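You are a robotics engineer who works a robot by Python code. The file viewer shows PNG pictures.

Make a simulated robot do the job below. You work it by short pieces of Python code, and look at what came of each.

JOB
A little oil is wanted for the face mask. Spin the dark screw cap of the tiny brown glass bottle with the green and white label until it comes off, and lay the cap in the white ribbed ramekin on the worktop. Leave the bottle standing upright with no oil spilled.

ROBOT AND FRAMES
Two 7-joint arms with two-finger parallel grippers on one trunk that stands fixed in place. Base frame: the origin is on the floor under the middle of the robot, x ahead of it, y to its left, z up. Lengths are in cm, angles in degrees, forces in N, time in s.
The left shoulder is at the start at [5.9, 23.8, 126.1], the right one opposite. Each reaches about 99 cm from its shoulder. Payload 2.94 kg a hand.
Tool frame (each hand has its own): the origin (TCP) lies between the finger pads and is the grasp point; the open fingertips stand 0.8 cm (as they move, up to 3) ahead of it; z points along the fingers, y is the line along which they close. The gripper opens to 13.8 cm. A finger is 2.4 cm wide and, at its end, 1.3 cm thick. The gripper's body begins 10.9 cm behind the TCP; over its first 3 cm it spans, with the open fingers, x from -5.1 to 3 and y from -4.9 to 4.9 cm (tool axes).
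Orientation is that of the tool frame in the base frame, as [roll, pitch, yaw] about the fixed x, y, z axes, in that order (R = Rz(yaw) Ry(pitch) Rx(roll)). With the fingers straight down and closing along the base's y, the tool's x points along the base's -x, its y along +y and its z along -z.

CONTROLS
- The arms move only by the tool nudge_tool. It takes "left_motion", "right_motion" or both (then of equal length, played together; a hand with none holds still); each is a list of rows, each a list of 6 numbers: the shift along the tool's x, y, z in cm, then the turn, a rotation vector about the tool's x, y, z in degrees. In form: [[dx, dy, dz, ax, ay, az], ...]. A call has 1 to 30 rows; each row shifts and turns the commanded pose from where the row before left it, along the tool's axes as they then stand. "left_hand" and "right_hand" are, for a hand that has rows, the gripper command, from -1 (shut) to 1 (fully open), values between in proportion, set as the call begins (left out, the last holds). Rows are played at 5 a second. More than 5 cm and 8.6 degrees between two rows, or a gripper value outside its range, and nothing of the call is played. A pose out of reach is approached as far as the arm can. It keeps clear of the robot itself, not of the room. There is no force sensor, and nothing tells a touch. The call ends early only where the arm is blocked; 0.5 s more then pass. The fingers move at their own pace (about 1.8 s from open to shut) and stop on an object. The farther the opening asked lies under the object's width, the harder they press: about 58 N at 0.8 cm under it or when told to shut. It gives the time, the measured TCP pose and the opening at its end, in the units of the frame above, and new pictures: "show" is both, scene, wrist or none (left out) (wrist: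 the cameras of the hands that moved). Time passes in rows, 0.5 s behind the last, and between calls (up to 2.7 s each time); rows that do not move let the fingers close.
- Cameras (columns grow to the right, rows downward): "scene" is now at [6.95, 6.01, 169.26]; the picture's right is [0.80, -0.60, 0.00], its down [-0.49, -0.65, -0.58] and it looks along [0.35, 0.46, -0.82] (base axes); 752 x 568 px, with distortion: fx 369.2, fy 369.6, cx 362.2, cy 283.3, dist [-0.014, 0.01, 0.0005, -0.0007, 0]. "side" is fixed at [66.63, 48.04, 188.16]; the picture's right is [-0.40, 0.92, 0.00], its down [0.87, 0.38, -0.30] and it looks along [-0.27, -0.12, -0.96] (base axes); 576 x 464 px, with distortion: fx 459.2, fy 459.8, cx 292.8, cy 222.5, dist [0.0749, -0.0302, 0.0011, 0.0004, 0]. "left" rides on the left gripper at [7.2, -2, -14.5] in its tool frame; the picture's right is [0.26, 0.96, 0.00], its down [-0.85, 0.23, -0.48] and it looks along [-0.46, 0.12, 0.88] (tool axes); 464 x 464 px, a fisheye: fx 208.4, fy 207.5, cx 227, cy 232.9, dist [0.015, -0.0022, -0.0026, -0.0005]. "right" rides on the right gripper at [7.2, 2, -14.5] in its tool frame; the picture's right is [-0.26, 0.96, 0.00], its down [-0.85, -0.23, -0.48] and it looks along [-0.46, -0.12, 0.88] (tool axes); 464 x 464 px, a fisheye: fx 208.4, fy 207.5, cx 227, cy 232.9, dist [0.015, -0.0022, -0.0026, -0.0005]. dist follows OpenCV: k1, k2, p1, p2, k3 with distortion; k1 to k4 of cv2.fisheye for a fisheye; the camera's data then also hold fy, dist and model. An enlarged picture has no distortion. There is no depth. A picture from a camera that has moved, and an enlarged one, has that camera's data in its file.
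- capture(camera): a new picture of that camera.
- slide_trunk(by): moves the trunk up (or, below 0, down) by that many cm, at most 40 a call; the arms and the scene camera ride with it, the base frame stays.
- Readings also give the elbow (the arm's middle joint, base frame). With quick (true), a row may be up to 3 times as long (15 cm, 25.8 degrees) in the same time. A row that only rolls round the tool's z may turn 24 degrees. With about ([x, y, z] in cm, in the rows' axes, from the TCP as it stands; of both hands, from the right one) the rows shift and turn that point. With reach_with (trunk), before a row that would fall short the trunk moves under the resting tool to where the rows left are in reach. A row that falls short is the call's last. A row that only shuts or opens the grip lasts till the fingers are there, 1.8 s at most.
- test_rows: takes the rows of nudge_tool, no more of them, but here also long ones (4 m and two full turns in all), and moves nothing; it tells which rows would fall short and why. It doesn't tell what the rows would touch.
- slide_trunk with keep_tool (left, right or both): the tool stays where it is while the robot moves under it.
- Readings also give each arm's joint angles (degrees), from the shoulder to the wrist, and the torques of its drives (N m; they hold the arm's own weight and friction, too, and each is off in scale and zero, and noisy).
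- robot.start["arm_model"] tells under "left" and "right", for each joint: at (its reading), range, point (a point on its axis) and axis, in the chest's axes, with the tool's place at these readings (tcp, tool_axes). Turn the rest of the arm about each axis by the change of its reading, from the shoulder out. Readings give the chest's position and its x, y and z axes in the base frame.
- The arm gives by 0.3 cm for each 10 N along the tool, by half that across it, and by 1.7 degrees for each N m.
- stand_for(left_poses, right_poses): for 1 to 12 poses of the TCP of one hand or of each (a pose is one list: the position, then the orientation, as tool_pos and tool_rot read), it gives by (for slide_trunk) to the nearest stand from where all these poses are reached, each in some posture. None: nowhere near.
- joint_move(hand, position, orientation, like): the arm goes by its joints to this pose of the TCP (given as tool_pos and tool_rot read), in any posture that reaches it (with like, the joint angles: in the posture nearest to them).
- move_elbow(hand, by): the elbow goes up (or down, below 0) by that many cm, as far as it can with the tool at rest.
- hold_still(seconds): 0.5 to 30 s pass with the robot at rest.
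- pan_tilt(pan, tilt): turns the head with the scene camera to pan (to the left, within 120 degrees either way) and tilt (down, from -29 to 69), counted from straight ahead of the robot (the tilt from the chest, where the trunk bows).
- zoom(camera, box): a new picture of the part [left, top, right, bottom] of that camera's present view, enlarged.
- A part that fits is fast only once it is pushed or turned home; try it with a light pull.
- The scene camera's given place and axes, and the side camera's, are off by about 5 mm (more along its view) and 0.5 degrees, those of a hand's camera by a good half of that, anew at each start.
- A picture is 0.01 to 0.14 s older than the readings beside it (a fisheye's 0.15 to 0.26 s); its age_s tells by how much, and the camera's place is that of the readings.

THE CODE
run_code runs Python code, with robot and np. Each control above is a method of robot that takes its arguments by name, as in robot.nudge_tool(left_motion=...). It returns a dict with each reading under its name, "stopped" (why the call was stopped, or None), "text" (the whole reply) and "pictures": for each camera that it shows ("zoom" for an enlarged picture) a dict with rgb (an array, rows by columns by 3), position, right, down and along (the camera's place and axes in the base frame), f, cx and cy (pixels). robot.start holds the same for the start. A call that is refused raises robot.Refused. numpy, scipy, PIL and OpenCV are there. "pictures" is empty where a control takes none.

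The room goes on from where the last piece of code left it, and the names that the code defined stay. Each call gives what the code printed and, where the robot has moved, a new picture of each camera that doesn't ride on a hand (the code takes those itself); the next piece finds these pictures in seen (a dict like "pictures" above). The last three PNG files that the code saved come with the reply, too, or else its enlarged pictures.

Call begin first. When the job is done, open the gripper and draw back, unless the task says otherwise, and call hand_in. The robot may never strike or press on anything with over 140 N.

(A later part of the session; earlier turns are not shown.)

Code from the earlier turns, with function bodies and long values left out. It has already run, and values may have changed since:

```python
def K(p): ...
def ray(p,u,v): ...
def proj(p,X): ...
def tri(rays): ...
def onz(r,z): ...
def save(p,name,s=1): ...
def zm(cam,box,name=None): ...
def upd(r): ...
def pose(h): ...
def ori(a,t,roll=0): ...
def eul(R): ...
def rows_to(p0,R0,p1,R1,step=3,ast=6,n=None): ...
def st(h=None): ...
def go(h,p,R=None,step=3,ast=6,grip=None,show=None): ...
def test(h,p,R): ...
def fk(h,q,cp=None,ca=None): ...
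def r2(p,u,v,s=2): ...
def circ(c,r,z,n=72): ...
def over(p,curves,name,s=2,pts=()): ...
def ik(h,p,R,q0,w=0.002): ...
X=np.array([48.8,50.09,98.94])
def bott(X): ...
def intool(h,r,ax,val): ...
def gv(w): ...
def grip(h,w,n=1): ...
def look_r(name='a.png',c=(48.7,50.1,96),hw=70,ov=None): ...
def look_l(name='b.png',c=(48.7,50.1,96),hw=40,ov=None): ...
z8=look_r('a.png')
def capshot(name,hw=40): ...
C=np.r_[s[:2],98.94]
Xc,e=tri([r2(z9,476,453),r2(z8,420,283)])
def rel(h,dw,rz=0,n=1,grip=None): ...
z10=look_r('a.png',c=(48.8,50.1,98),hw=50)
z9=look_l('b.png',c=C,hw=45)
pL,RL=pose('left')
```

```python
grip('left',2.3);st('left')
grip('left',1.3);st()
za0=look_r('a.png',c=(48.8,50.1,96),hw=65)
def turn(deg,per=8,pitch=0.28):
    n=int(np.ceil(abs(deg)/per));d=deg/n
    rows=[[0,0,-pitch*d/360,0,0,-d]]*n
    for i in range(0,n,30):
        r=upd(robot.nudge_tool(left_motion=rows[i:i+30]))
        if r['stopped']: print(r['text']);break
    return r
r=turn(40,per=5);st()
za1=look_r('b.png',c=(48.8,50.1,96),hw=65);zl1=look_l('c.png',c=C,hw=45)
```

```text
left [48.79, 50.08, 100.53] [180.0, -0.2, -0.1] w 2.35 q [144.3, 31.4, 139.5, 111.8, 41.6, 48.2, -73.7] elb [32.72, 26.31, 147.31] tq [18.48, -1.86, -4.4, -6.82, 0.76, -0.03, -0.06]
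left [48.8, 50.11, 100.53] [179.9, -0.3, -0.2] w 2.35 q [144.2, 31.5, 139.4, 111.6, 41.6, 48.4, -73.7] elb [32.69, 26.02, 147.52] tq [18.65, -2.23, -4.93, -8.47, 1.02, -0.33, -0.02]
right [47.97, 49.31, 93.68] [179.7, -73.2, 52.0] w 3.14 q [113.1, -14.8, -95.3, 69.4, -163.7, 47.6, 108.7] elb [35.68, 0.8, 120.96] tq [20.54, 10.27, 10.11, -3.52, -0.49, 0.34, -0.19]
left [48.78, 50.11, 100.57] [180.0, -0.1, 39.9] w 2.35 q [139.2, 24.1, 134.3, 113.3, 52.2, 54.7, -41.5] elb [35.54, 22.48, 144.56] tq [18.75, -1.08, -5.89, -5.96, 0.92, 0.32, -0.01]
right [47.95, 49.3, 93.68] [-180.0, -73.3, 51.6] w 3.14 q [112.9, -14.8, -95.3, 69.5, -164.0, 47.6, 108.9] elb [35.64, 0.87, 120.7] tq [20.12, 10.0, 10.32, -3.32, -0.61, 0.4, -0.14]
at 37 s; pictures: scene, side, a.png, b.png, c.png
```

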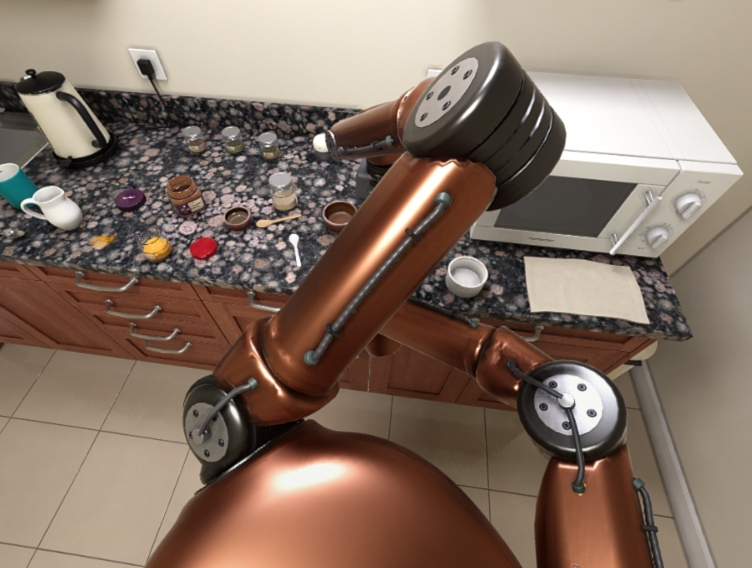

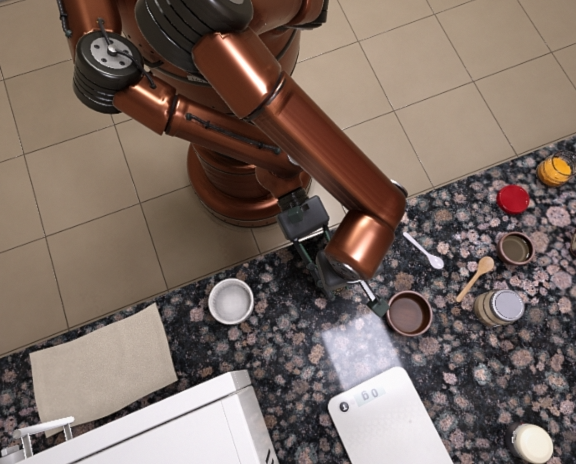

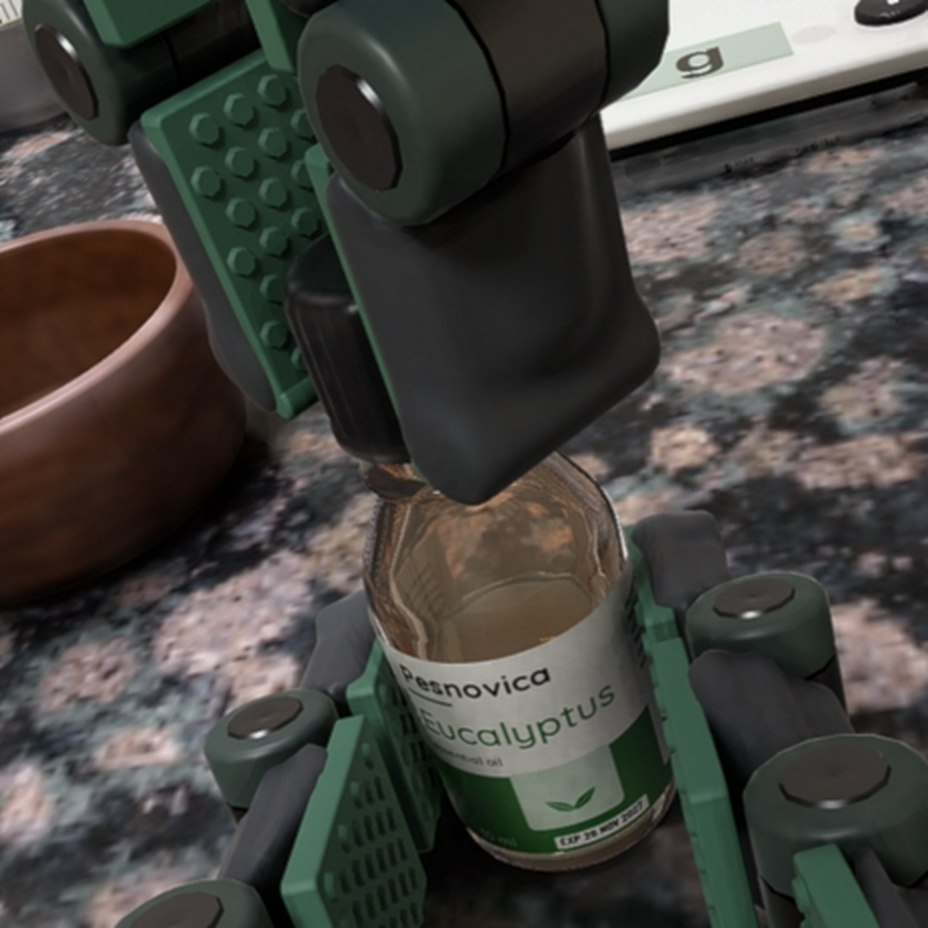

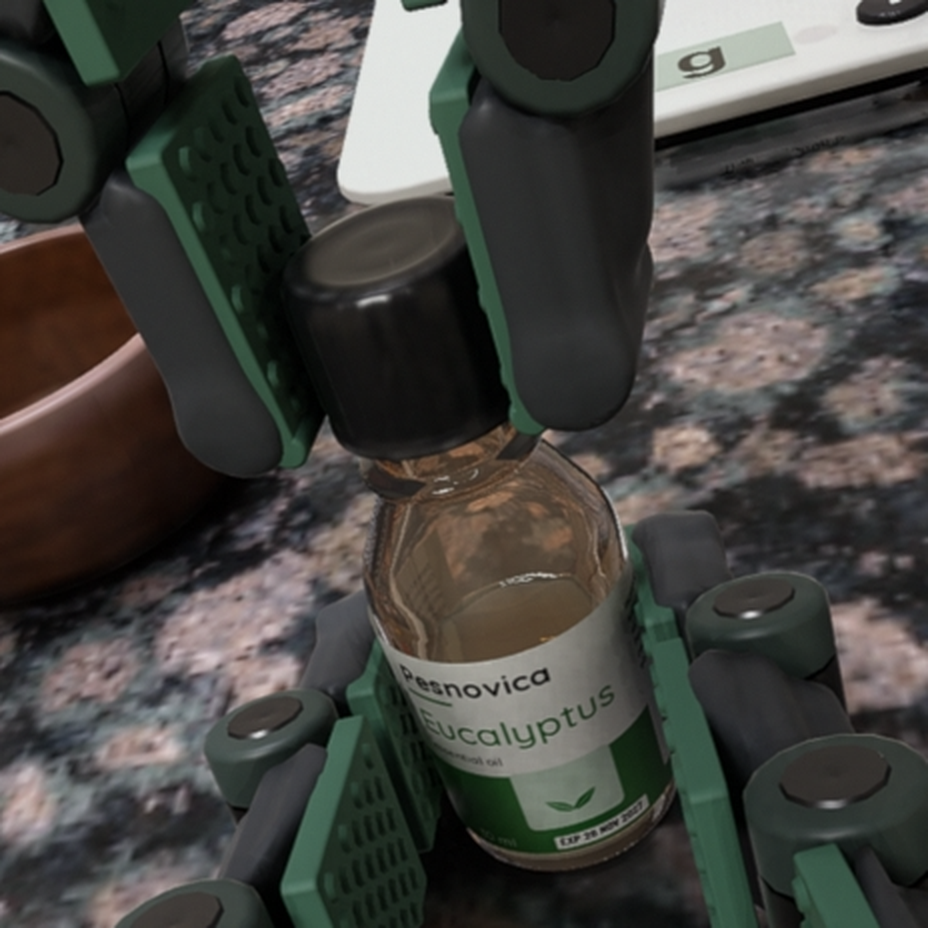

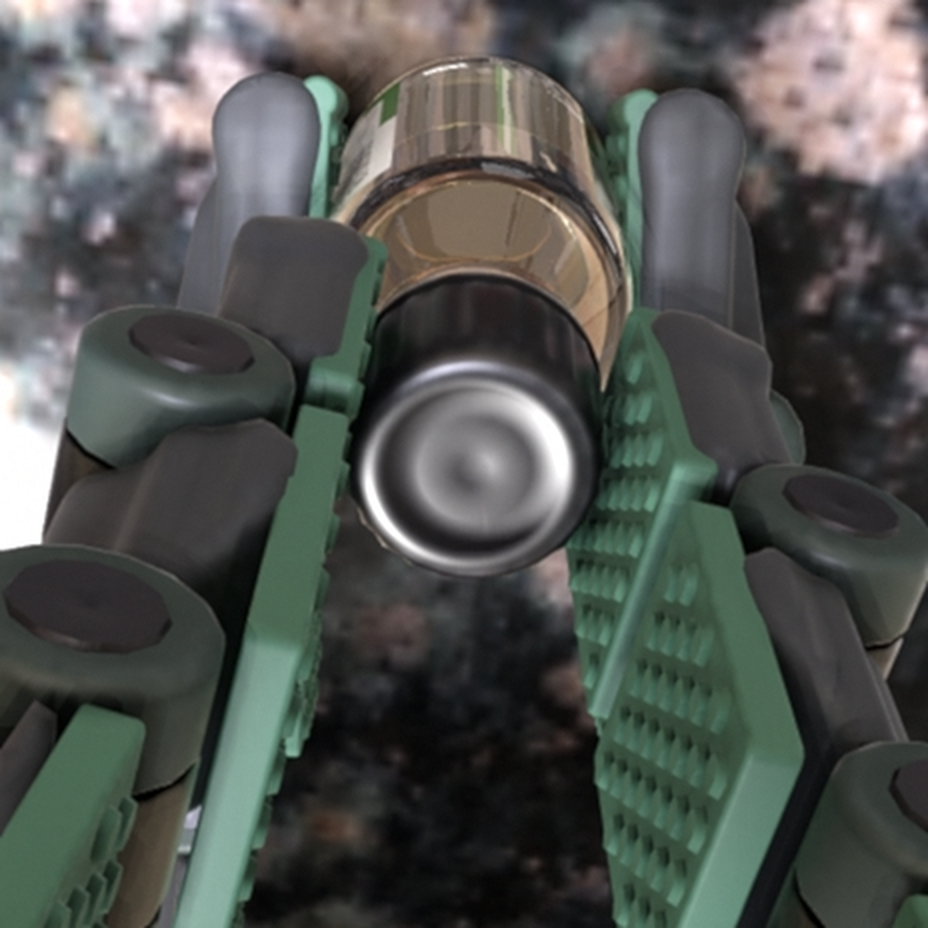

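```python
r=turn(70,per=7);st()
za1=look_r('a.png',c=(48.8,50.1,96),hw=65)
r=turn(70,per=7);st()
za2=look_r('b.png',c=(48.8,50.1,96),hw=65);zl1=look_l('c.png',c=C,hw=45)
```

```text
left [48.8, 50.2, 100.56] [179.9, -0.2, 109.8] w 2.35 q [130.3, 14.6, 125.6, 114.9, 64.2, 66.1, 20.4] elb [38.8, 18.09, 139.0] tq [20.85, 1.47, -8.87, -5.88, 1.16, 0.09, 0.02]
right [47.95, 49.31, 93.67] [-180.0, -73.4, 51.6] w 3.14 q [112.7, -14.9, -95.4, 69.4, -164.2, 47.6, 109.0] elb [35.76, 1.0, 121.0] tq [20.58, 10.2, 10.1, -2.92, -0.27, 0.04, -0.2]
left [48.93, 50.05, 100.62] [-179.9, -0.2, 179.9] w 2.35 q [123.4, 9.4, 118.2, 115.2, 70.3, 75.4, 86.9] elb [40.9, 15.94, 134.1] tq [21.49, 3.22, -10.52, -4.95, 1.8, -0.53, 0.01]
right [48.0, 49.33, 93.68] [-179.9, -73.3, 51.4] w 3.14 q [112.9, -14.8, -95.2, 69.3, -163.8, 47.4, 108.8] elb [35.79, 0.57, 120.65] tq [20.67, 9.1, 10.16, -2.55, -0.34, 0.17, -0.21]
at 42 s; pictures: scene, side, a.png, b.png, c.png
```

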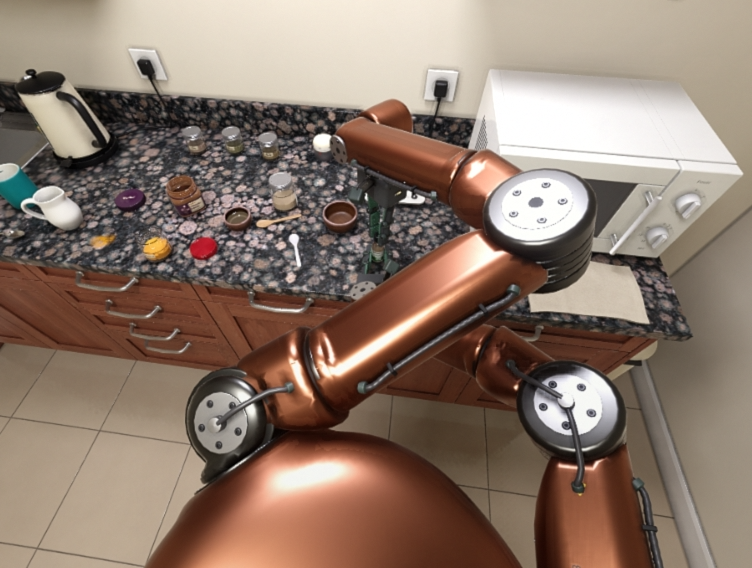

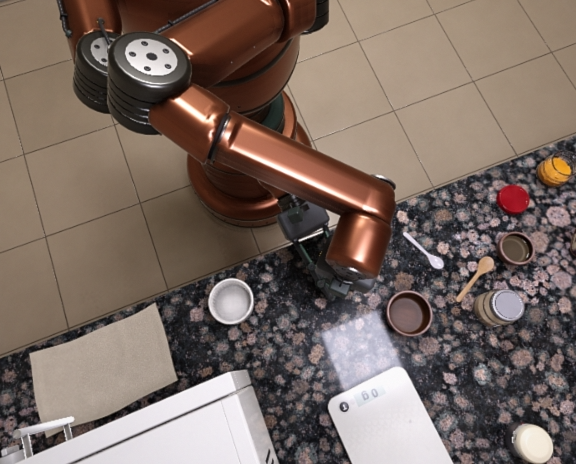

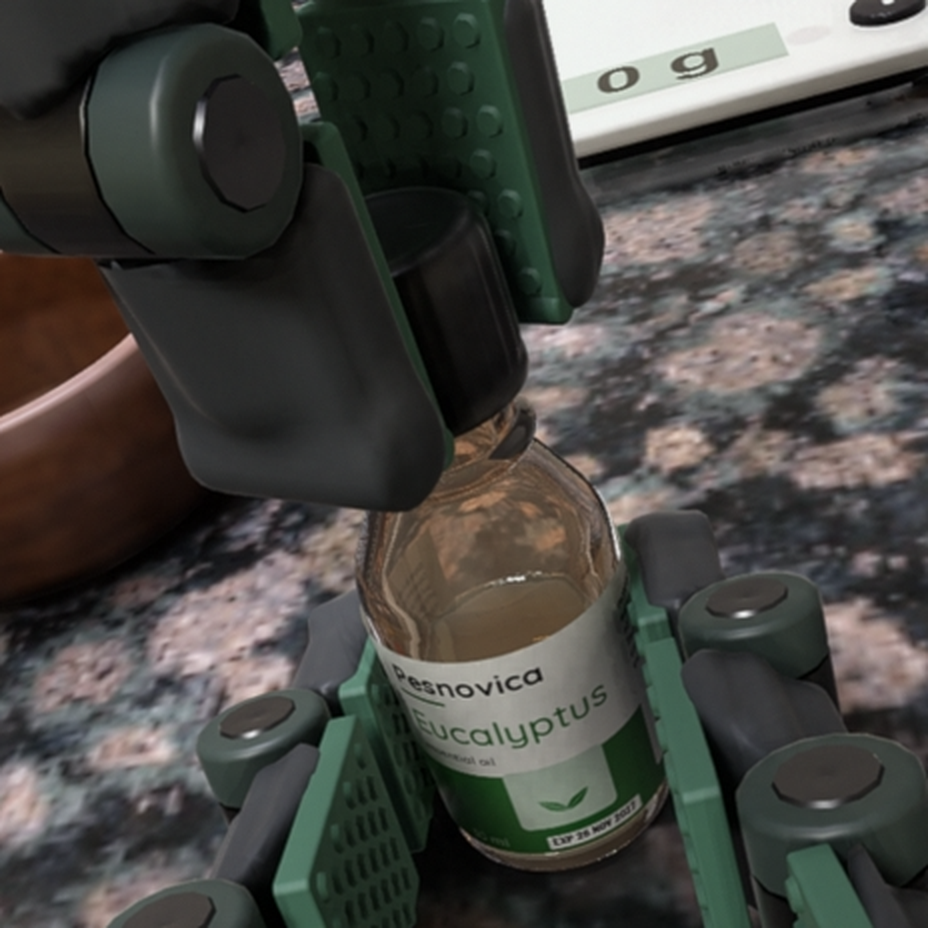

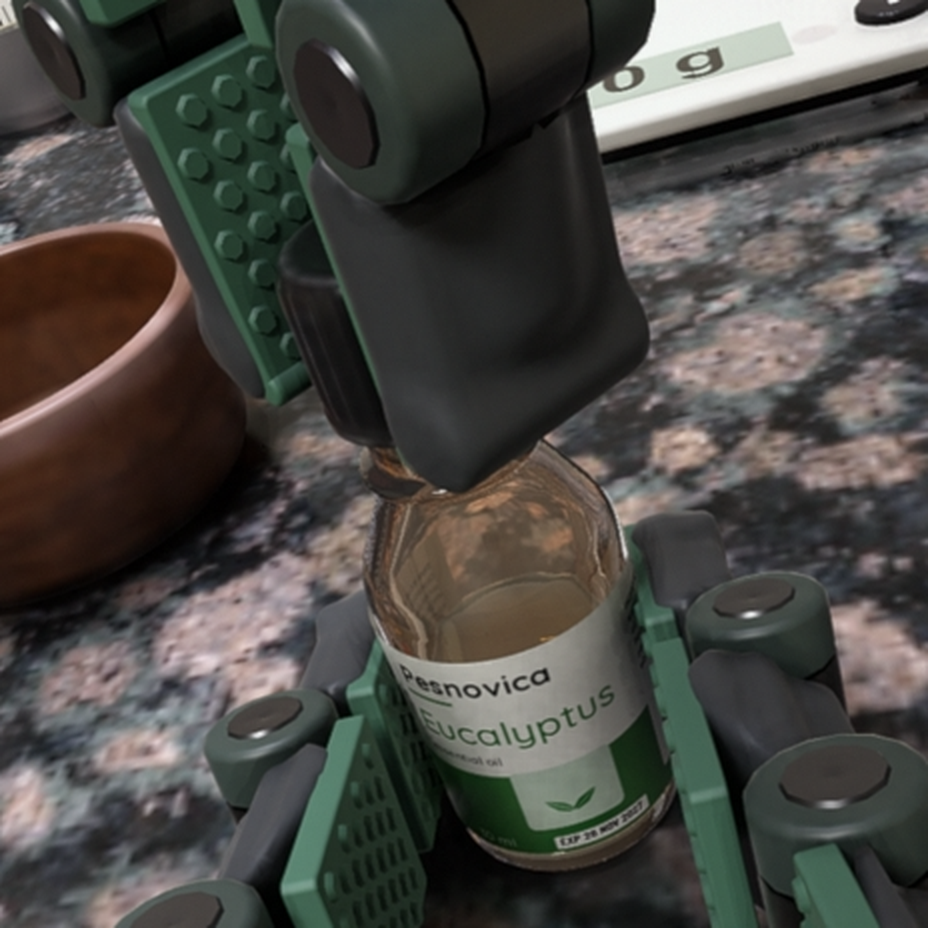

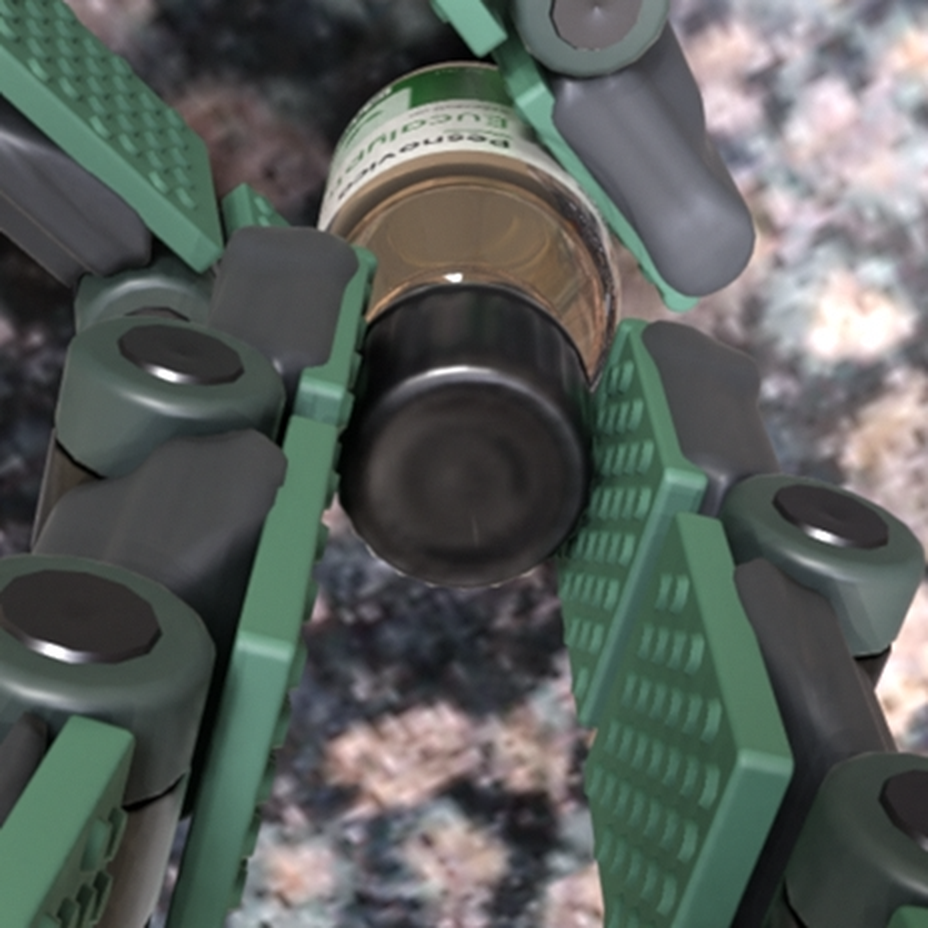

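```python
def rewind(deg=180):
    grip('left',3.8)
    n=int(round(deg/15));r=upd(robot.nudge_tool(left_motion=[[0,0,0,0,0,deg/n]]*n))
    grip('left',2.9);st()
rewind()
za2=look_r('a.png',c=(48.8,50.1,96),hw=65);zl1=look_l('c.png',c=C,hw=45)
```

```text
left [48.78, 50.09, 100.8] [179.8, -0.1, -0.2] w 2.89 q [143.8, 30.4, 138.6, 111.7, 42.8, 49.5, -74.7] elb [32.75, 25.67, 147.25] tq [18.65, -2.7, -4.44, -7.28, 0.86, 0.21, -0.06]
right [47.94, 49.3, 93.67] [-180.0, -73.3, 51.4] w 3.14 q [112.9, -14.8, -95.2, 69.5, -163.9, 47.6, 108.9] elb [35.79, 0.57, 120.65] tq [20.47, 9.82, 10.35, -2.69, -0.4, 0.05, -0.18]
at 46 s; pictures: scene, side, a.png, c.png
```

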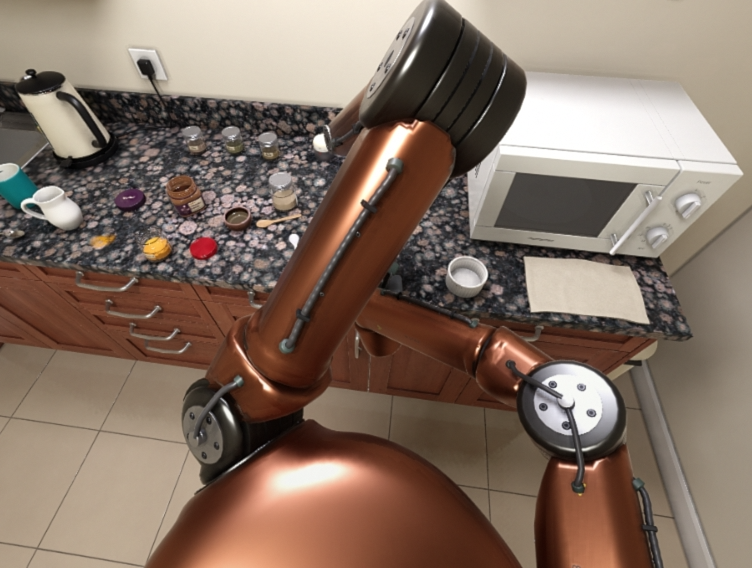

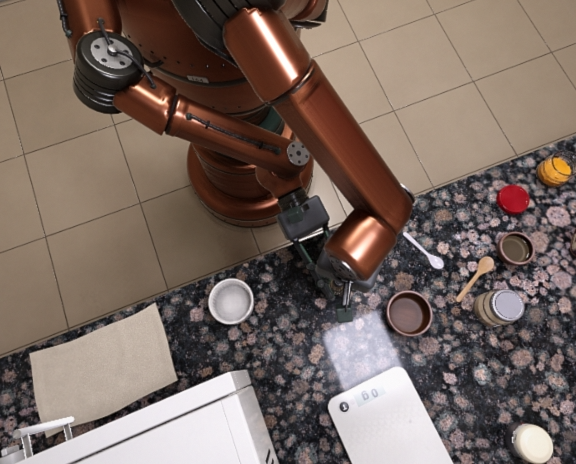

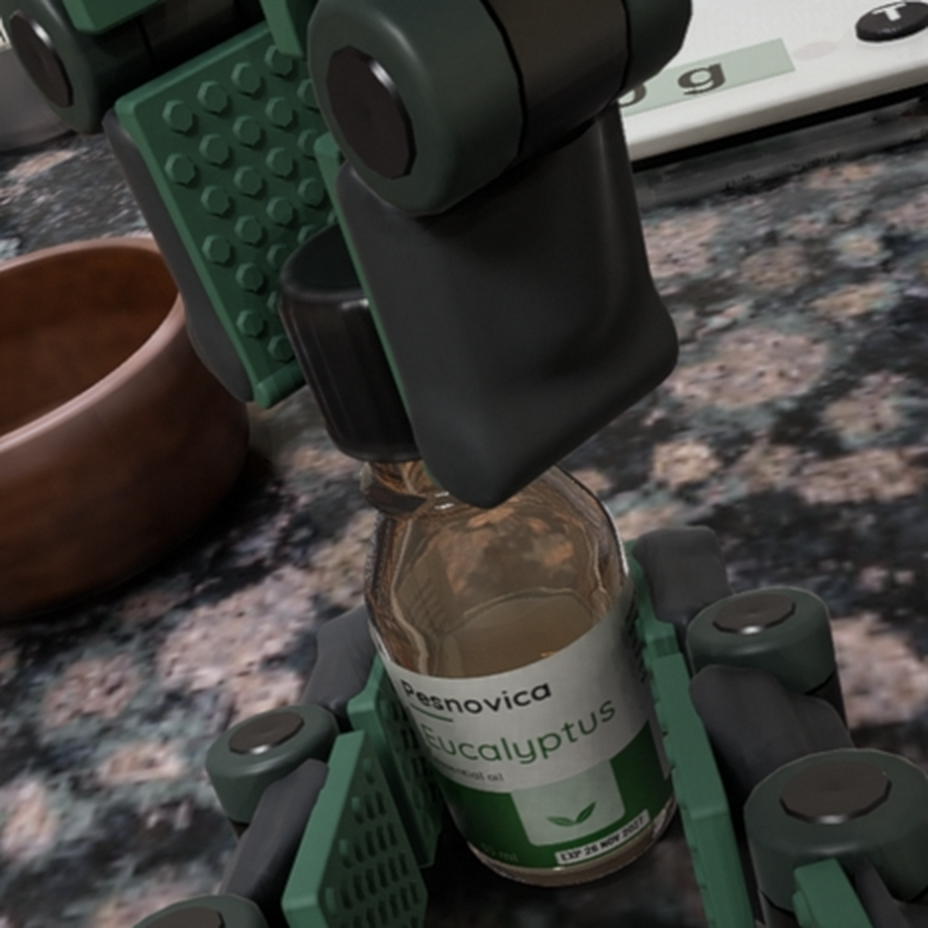

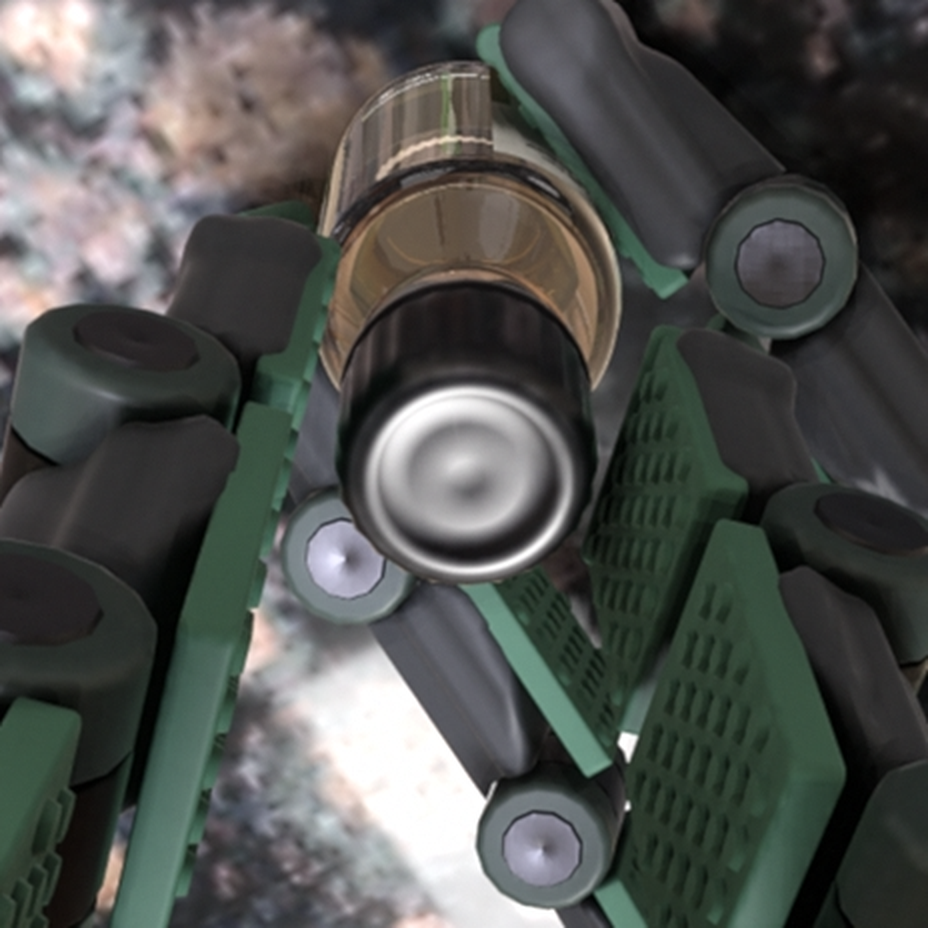

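```python
grip('left',1.8);st('left')
r=turn(180,per=7.5,pitch=0.3);st()
za1=look_r('a.png',c=(48.8,50.1,97),hw=50)
r=upd(robot.nudge_tool(left_motion=[[0,0,-0.125,0,0,0]]*2));st()
za2=look_r('b.png',c=(48.8,50.1,97),hw=50)
```

```text
left [48.79, 50.09, 100.76] [179.8, -0.1, -0.2] w 2.36 q [143.7, 30.5, 138.6, 111.7, 42.8, 49.6, -74.7] elb [32.75, 25.67, 147.25] tq [18.76, -2.8, -4.18, -6.47, 0.77, 0.08, -0.09]
left [48.83, 50.12, 100.88] [-179.9, -0.1, 179.9] w 2.36 q [123.4, 9.2, 117.3, 115.2, 70.1, 76.3, 86.8] elb [41.14, 16.0, 133.72] tq [20.95, 2.83, -9.69, -4.48, 1.47, -0.02, 0.02]
right [47.95, 49.3, 93.68] [-179.7, -73.2, 51.3] w 3.14 q [113.2, -14.6, -95.1, 69.6, -163.6, 47.6, 108.7] elb [35.79, 0.57, 120.65] tq [20.09, 10.07, 10.22, -3.19, -0.41, 0.09, -0.26]
left [48.87, 50.17, 101.34] [180.0, -0.1, 179.8] w 2.36 q [123.5, 9.2, 117.1, 115.0, 69.8, 76.5, 87.0] elb [41.32, 15.83, 133.76] tq [22.13, 2.53, -9.51, -4.34, 1.49, 0.08, -0.07]
right [47.96, 49.3, 93.68] [-179.5, -73.2, 51.0] w 3.14 q [113.2, -14.6, -95.1, 69.6, -163.6, 47.6, 108.7] elb [35.79, 0.57, 120.65] tq [20.1, 10.16, 10.29, -2.49, -0.63, 0.23, -0.18]
at 53 s; pictures: scene, side, a.png, b.png
```

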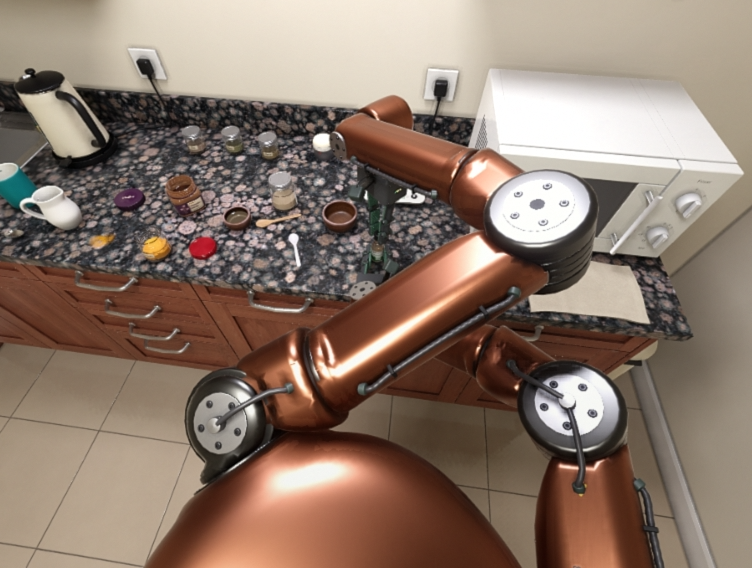

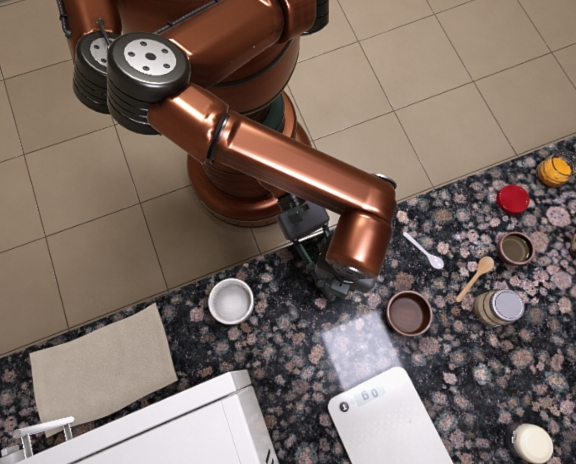

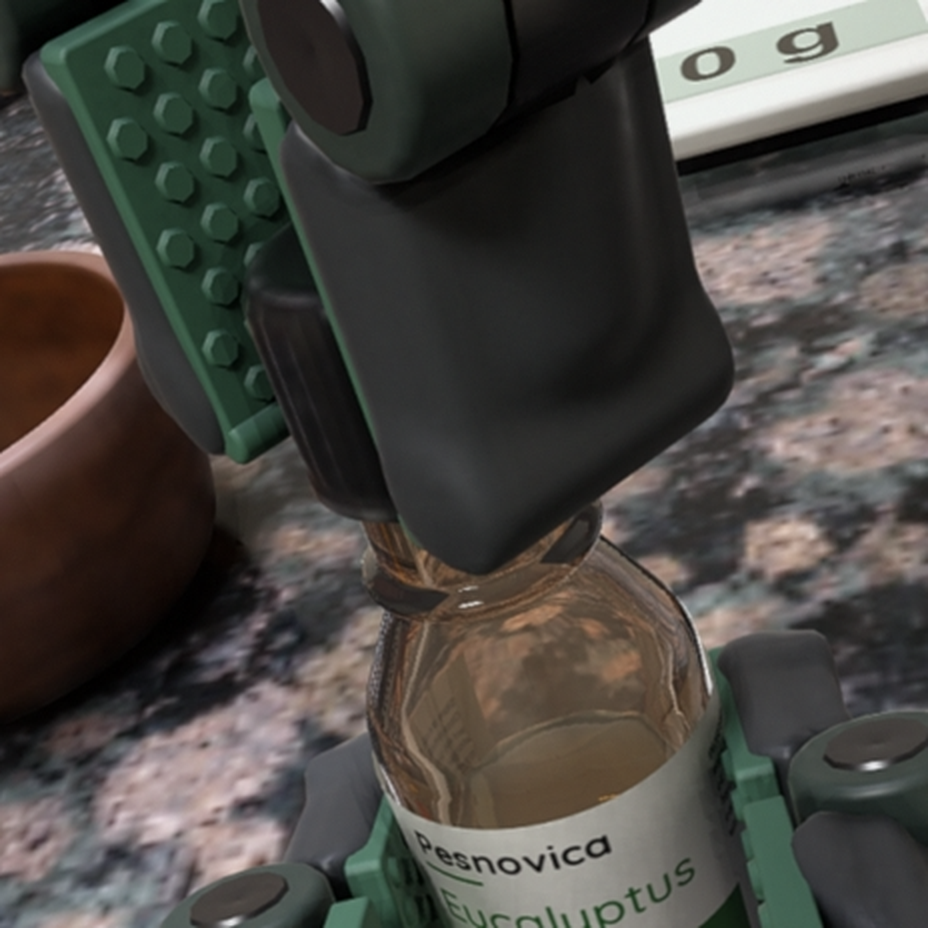

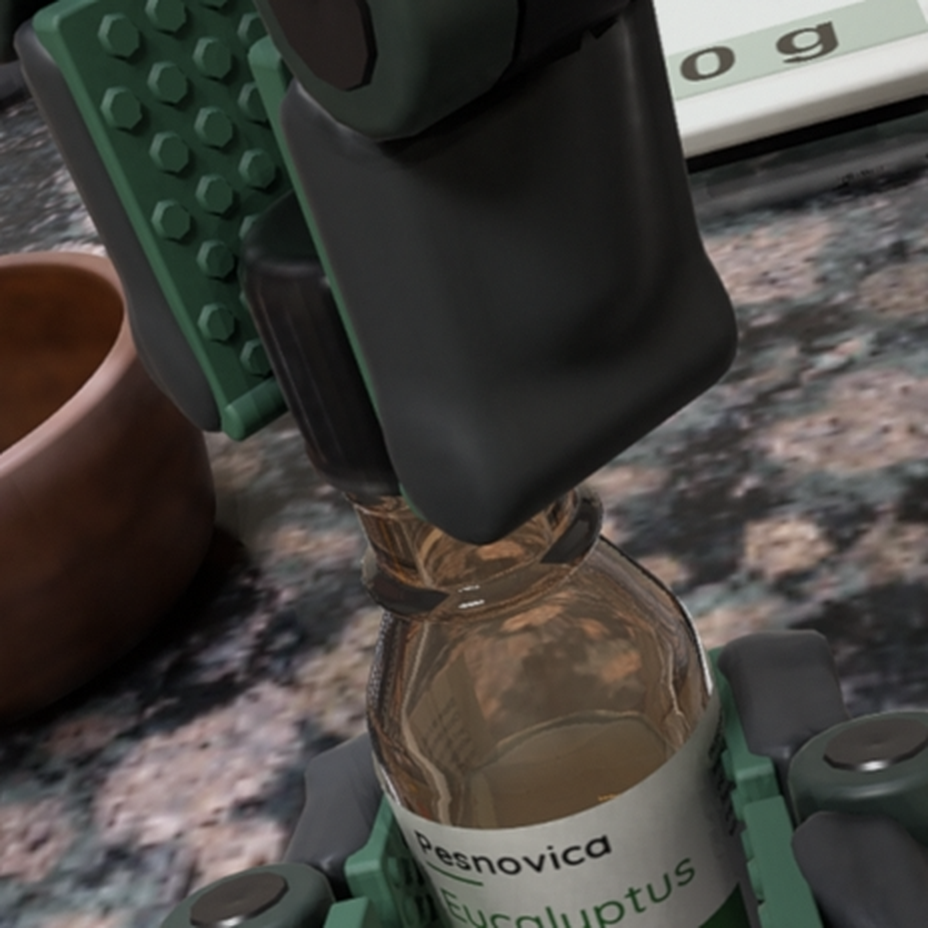

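```python
r=upd(robot.nudge_tool(left_motion=[[0,0,-0.125,0,0,0]]*4));st()
za2=look_r('b.png',c=(48.8,50.1,97),hw=50)
```

```text
left [48.93, 50.11, 101.85] [180.0, 0.0, 179.8] w 2.36 q [123.9, 9.1, 116.6, 114.9, 69.3, 76.9, 87.1] elb [41.25, 15.69, 134.04] tq [21.03, 3.53, -9.39, -4.76, 1.22, 0.15, 0.03]
right [47.95, 49.3, 93.67] [-179.7, -73.3, 51.3] w 3.14 q [113.1, -14.7, -95.1, 69.7, -163.7, 47.7, 108.7] elb [35.79, 0.57, 120.65] tq [20.33, 10.12, 10.58, -2.9, -0.32, 0.0, -0.27]
at 54 s; pictures: scene, side, b.png
```

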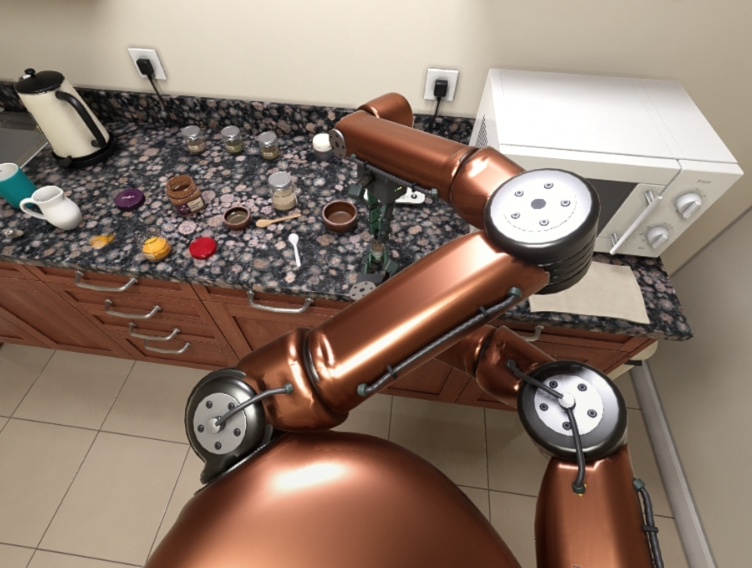

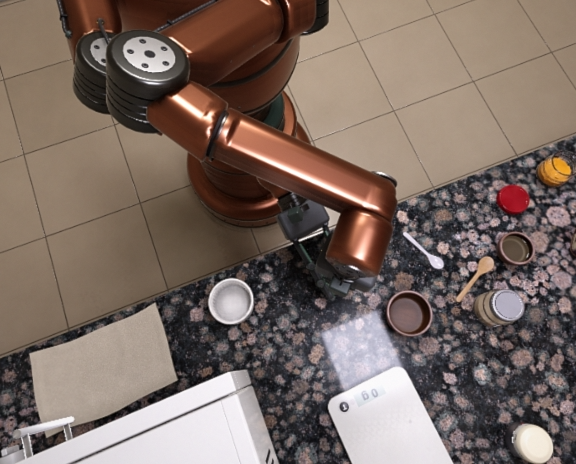

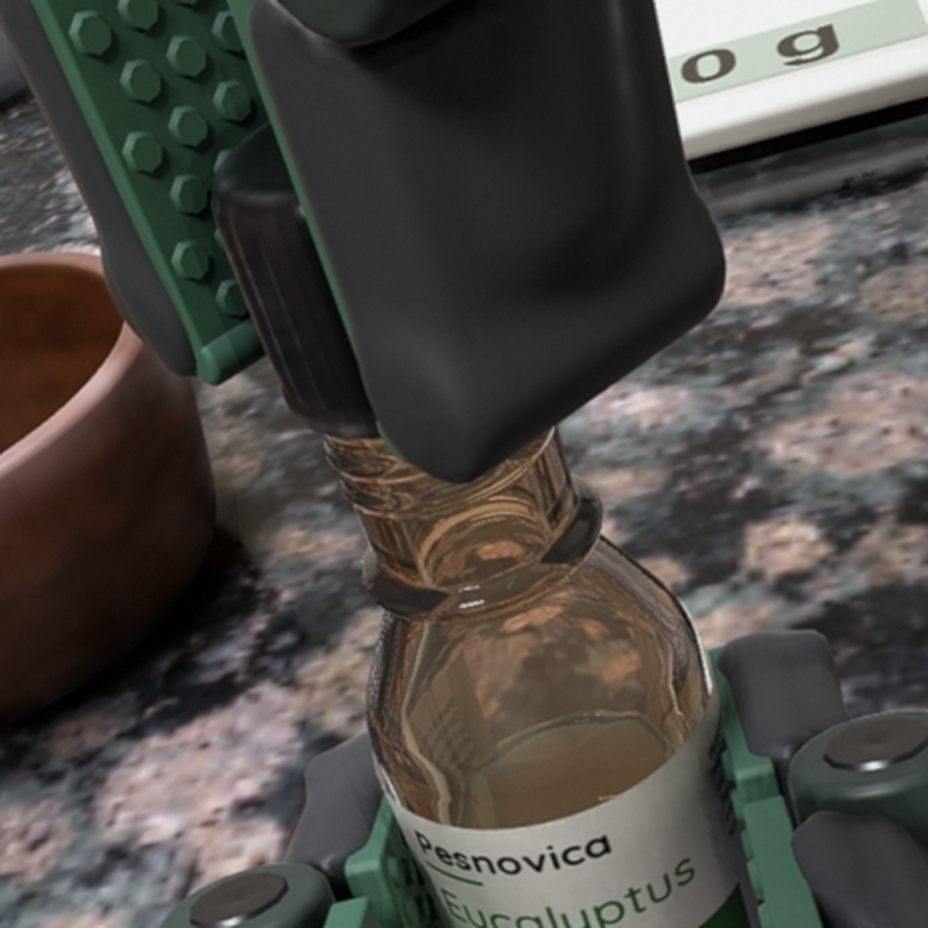

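```python
r=upd(robot.nudge_tool(left_motion=[[0,0,-0.3,0,0,0]]*6+[[0,0,-1,0,0,0]]*7));st()
za2=look_r('a.png',c=(48.8,50.1,95),hw=65)
save(robot.capture(camera='right')['pictures']['right'],'r.png',1.6)
save(robot.capture(camera='left')['pictures']['left'],'l.png',1.6)
```

```text
left [48.95, 50.06, 110.49] [180.0, 0.0, 179.8] w 1.76 q [129.4, 10.5, 109.9, 109.5, 60.7, 83.9, 90.8] elb [38.87, 15.77, 138.26] tq [20.82, 2.76, -9.13, -5.52, 1.04, 0.27, 0.0]
right [47.95, 49.3, 93.67] [-179.7, -73.3, 51.3] w 3.14 q [112.9, -14.8, -95.2, 69.4, -164.0, 47.6, 108.9] elb [35.79, 0.57, 120.65] tq [20.76, 10.21, 10.32, -2.38, -0.35, 0.19, -0.23]
at 57 s; pictures: scene, side, a.png, r.png, l.png
```

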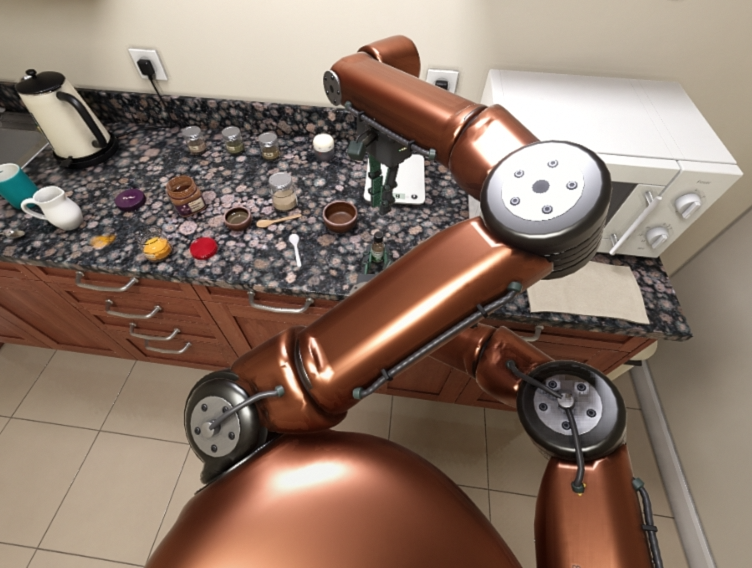

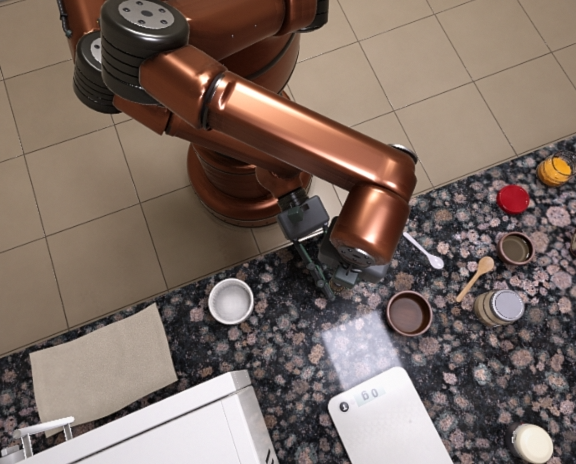

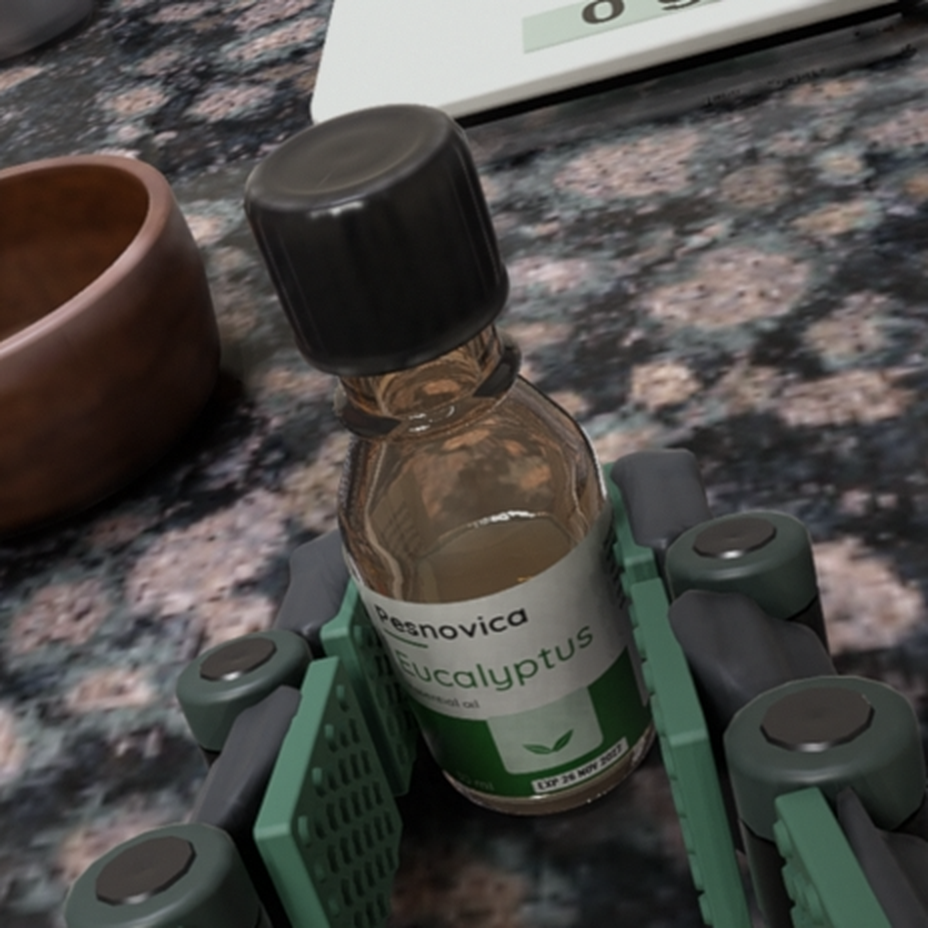

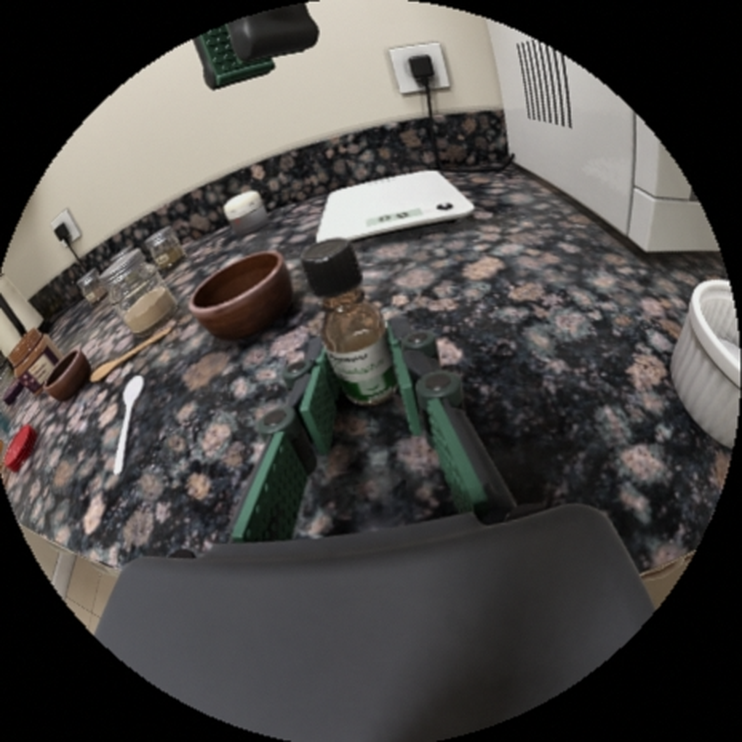

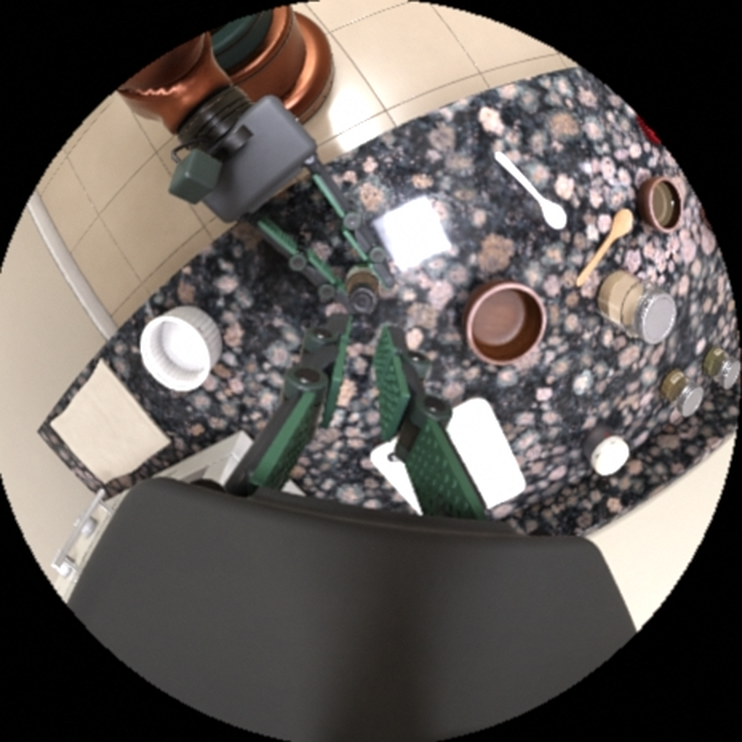

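```python
for dz in (0.3,):
    Xn=np.array([48.8,50.09,98.94+dz]);over(za2,[circ(Xn,1.12,Xn[2]),circ(Xn,1.15,Xn[2]-1.75)],'a.png')
zl=look_l('b.png',c=C,hw=39)
r=upd(robot.nudge_tool(left_motion=[[0,0,0,0,0,15]]*12,left_hand=gv(3.8)))
r=upd(robot.nudge_tool(left_motion=[[0,0,1,0,0,0]]*7));st()
zl=look_l('c.png',c=C,hw=45)
```

```text
left [48.85, 50.11, 103.52] [-180.0, 0.2, -0.1] w 3.74 q [144.5, 27.7, 135.2, 110.5, 42.8, 54.6, -74.6] elb [32.92, 23.94, 147.41] tq [18.77, -1.58, -4.59, -7.23, 0.97, 0.09, -0.11]
right [47.93, 49.3, 93.68] [-179.7, -73.3, 51.4] w 3.14 q [112.9, -14.8, -95.2, 69.5, -163.9, 47.6, 108.8] elb [35.79, 0.57, 120.65] tq [20.29, 10.15, 10.27, -3.66, -0.67, 0.22, -0.18]
at 62 s; pictures: scene, side, a.png, b.png, c.png
```

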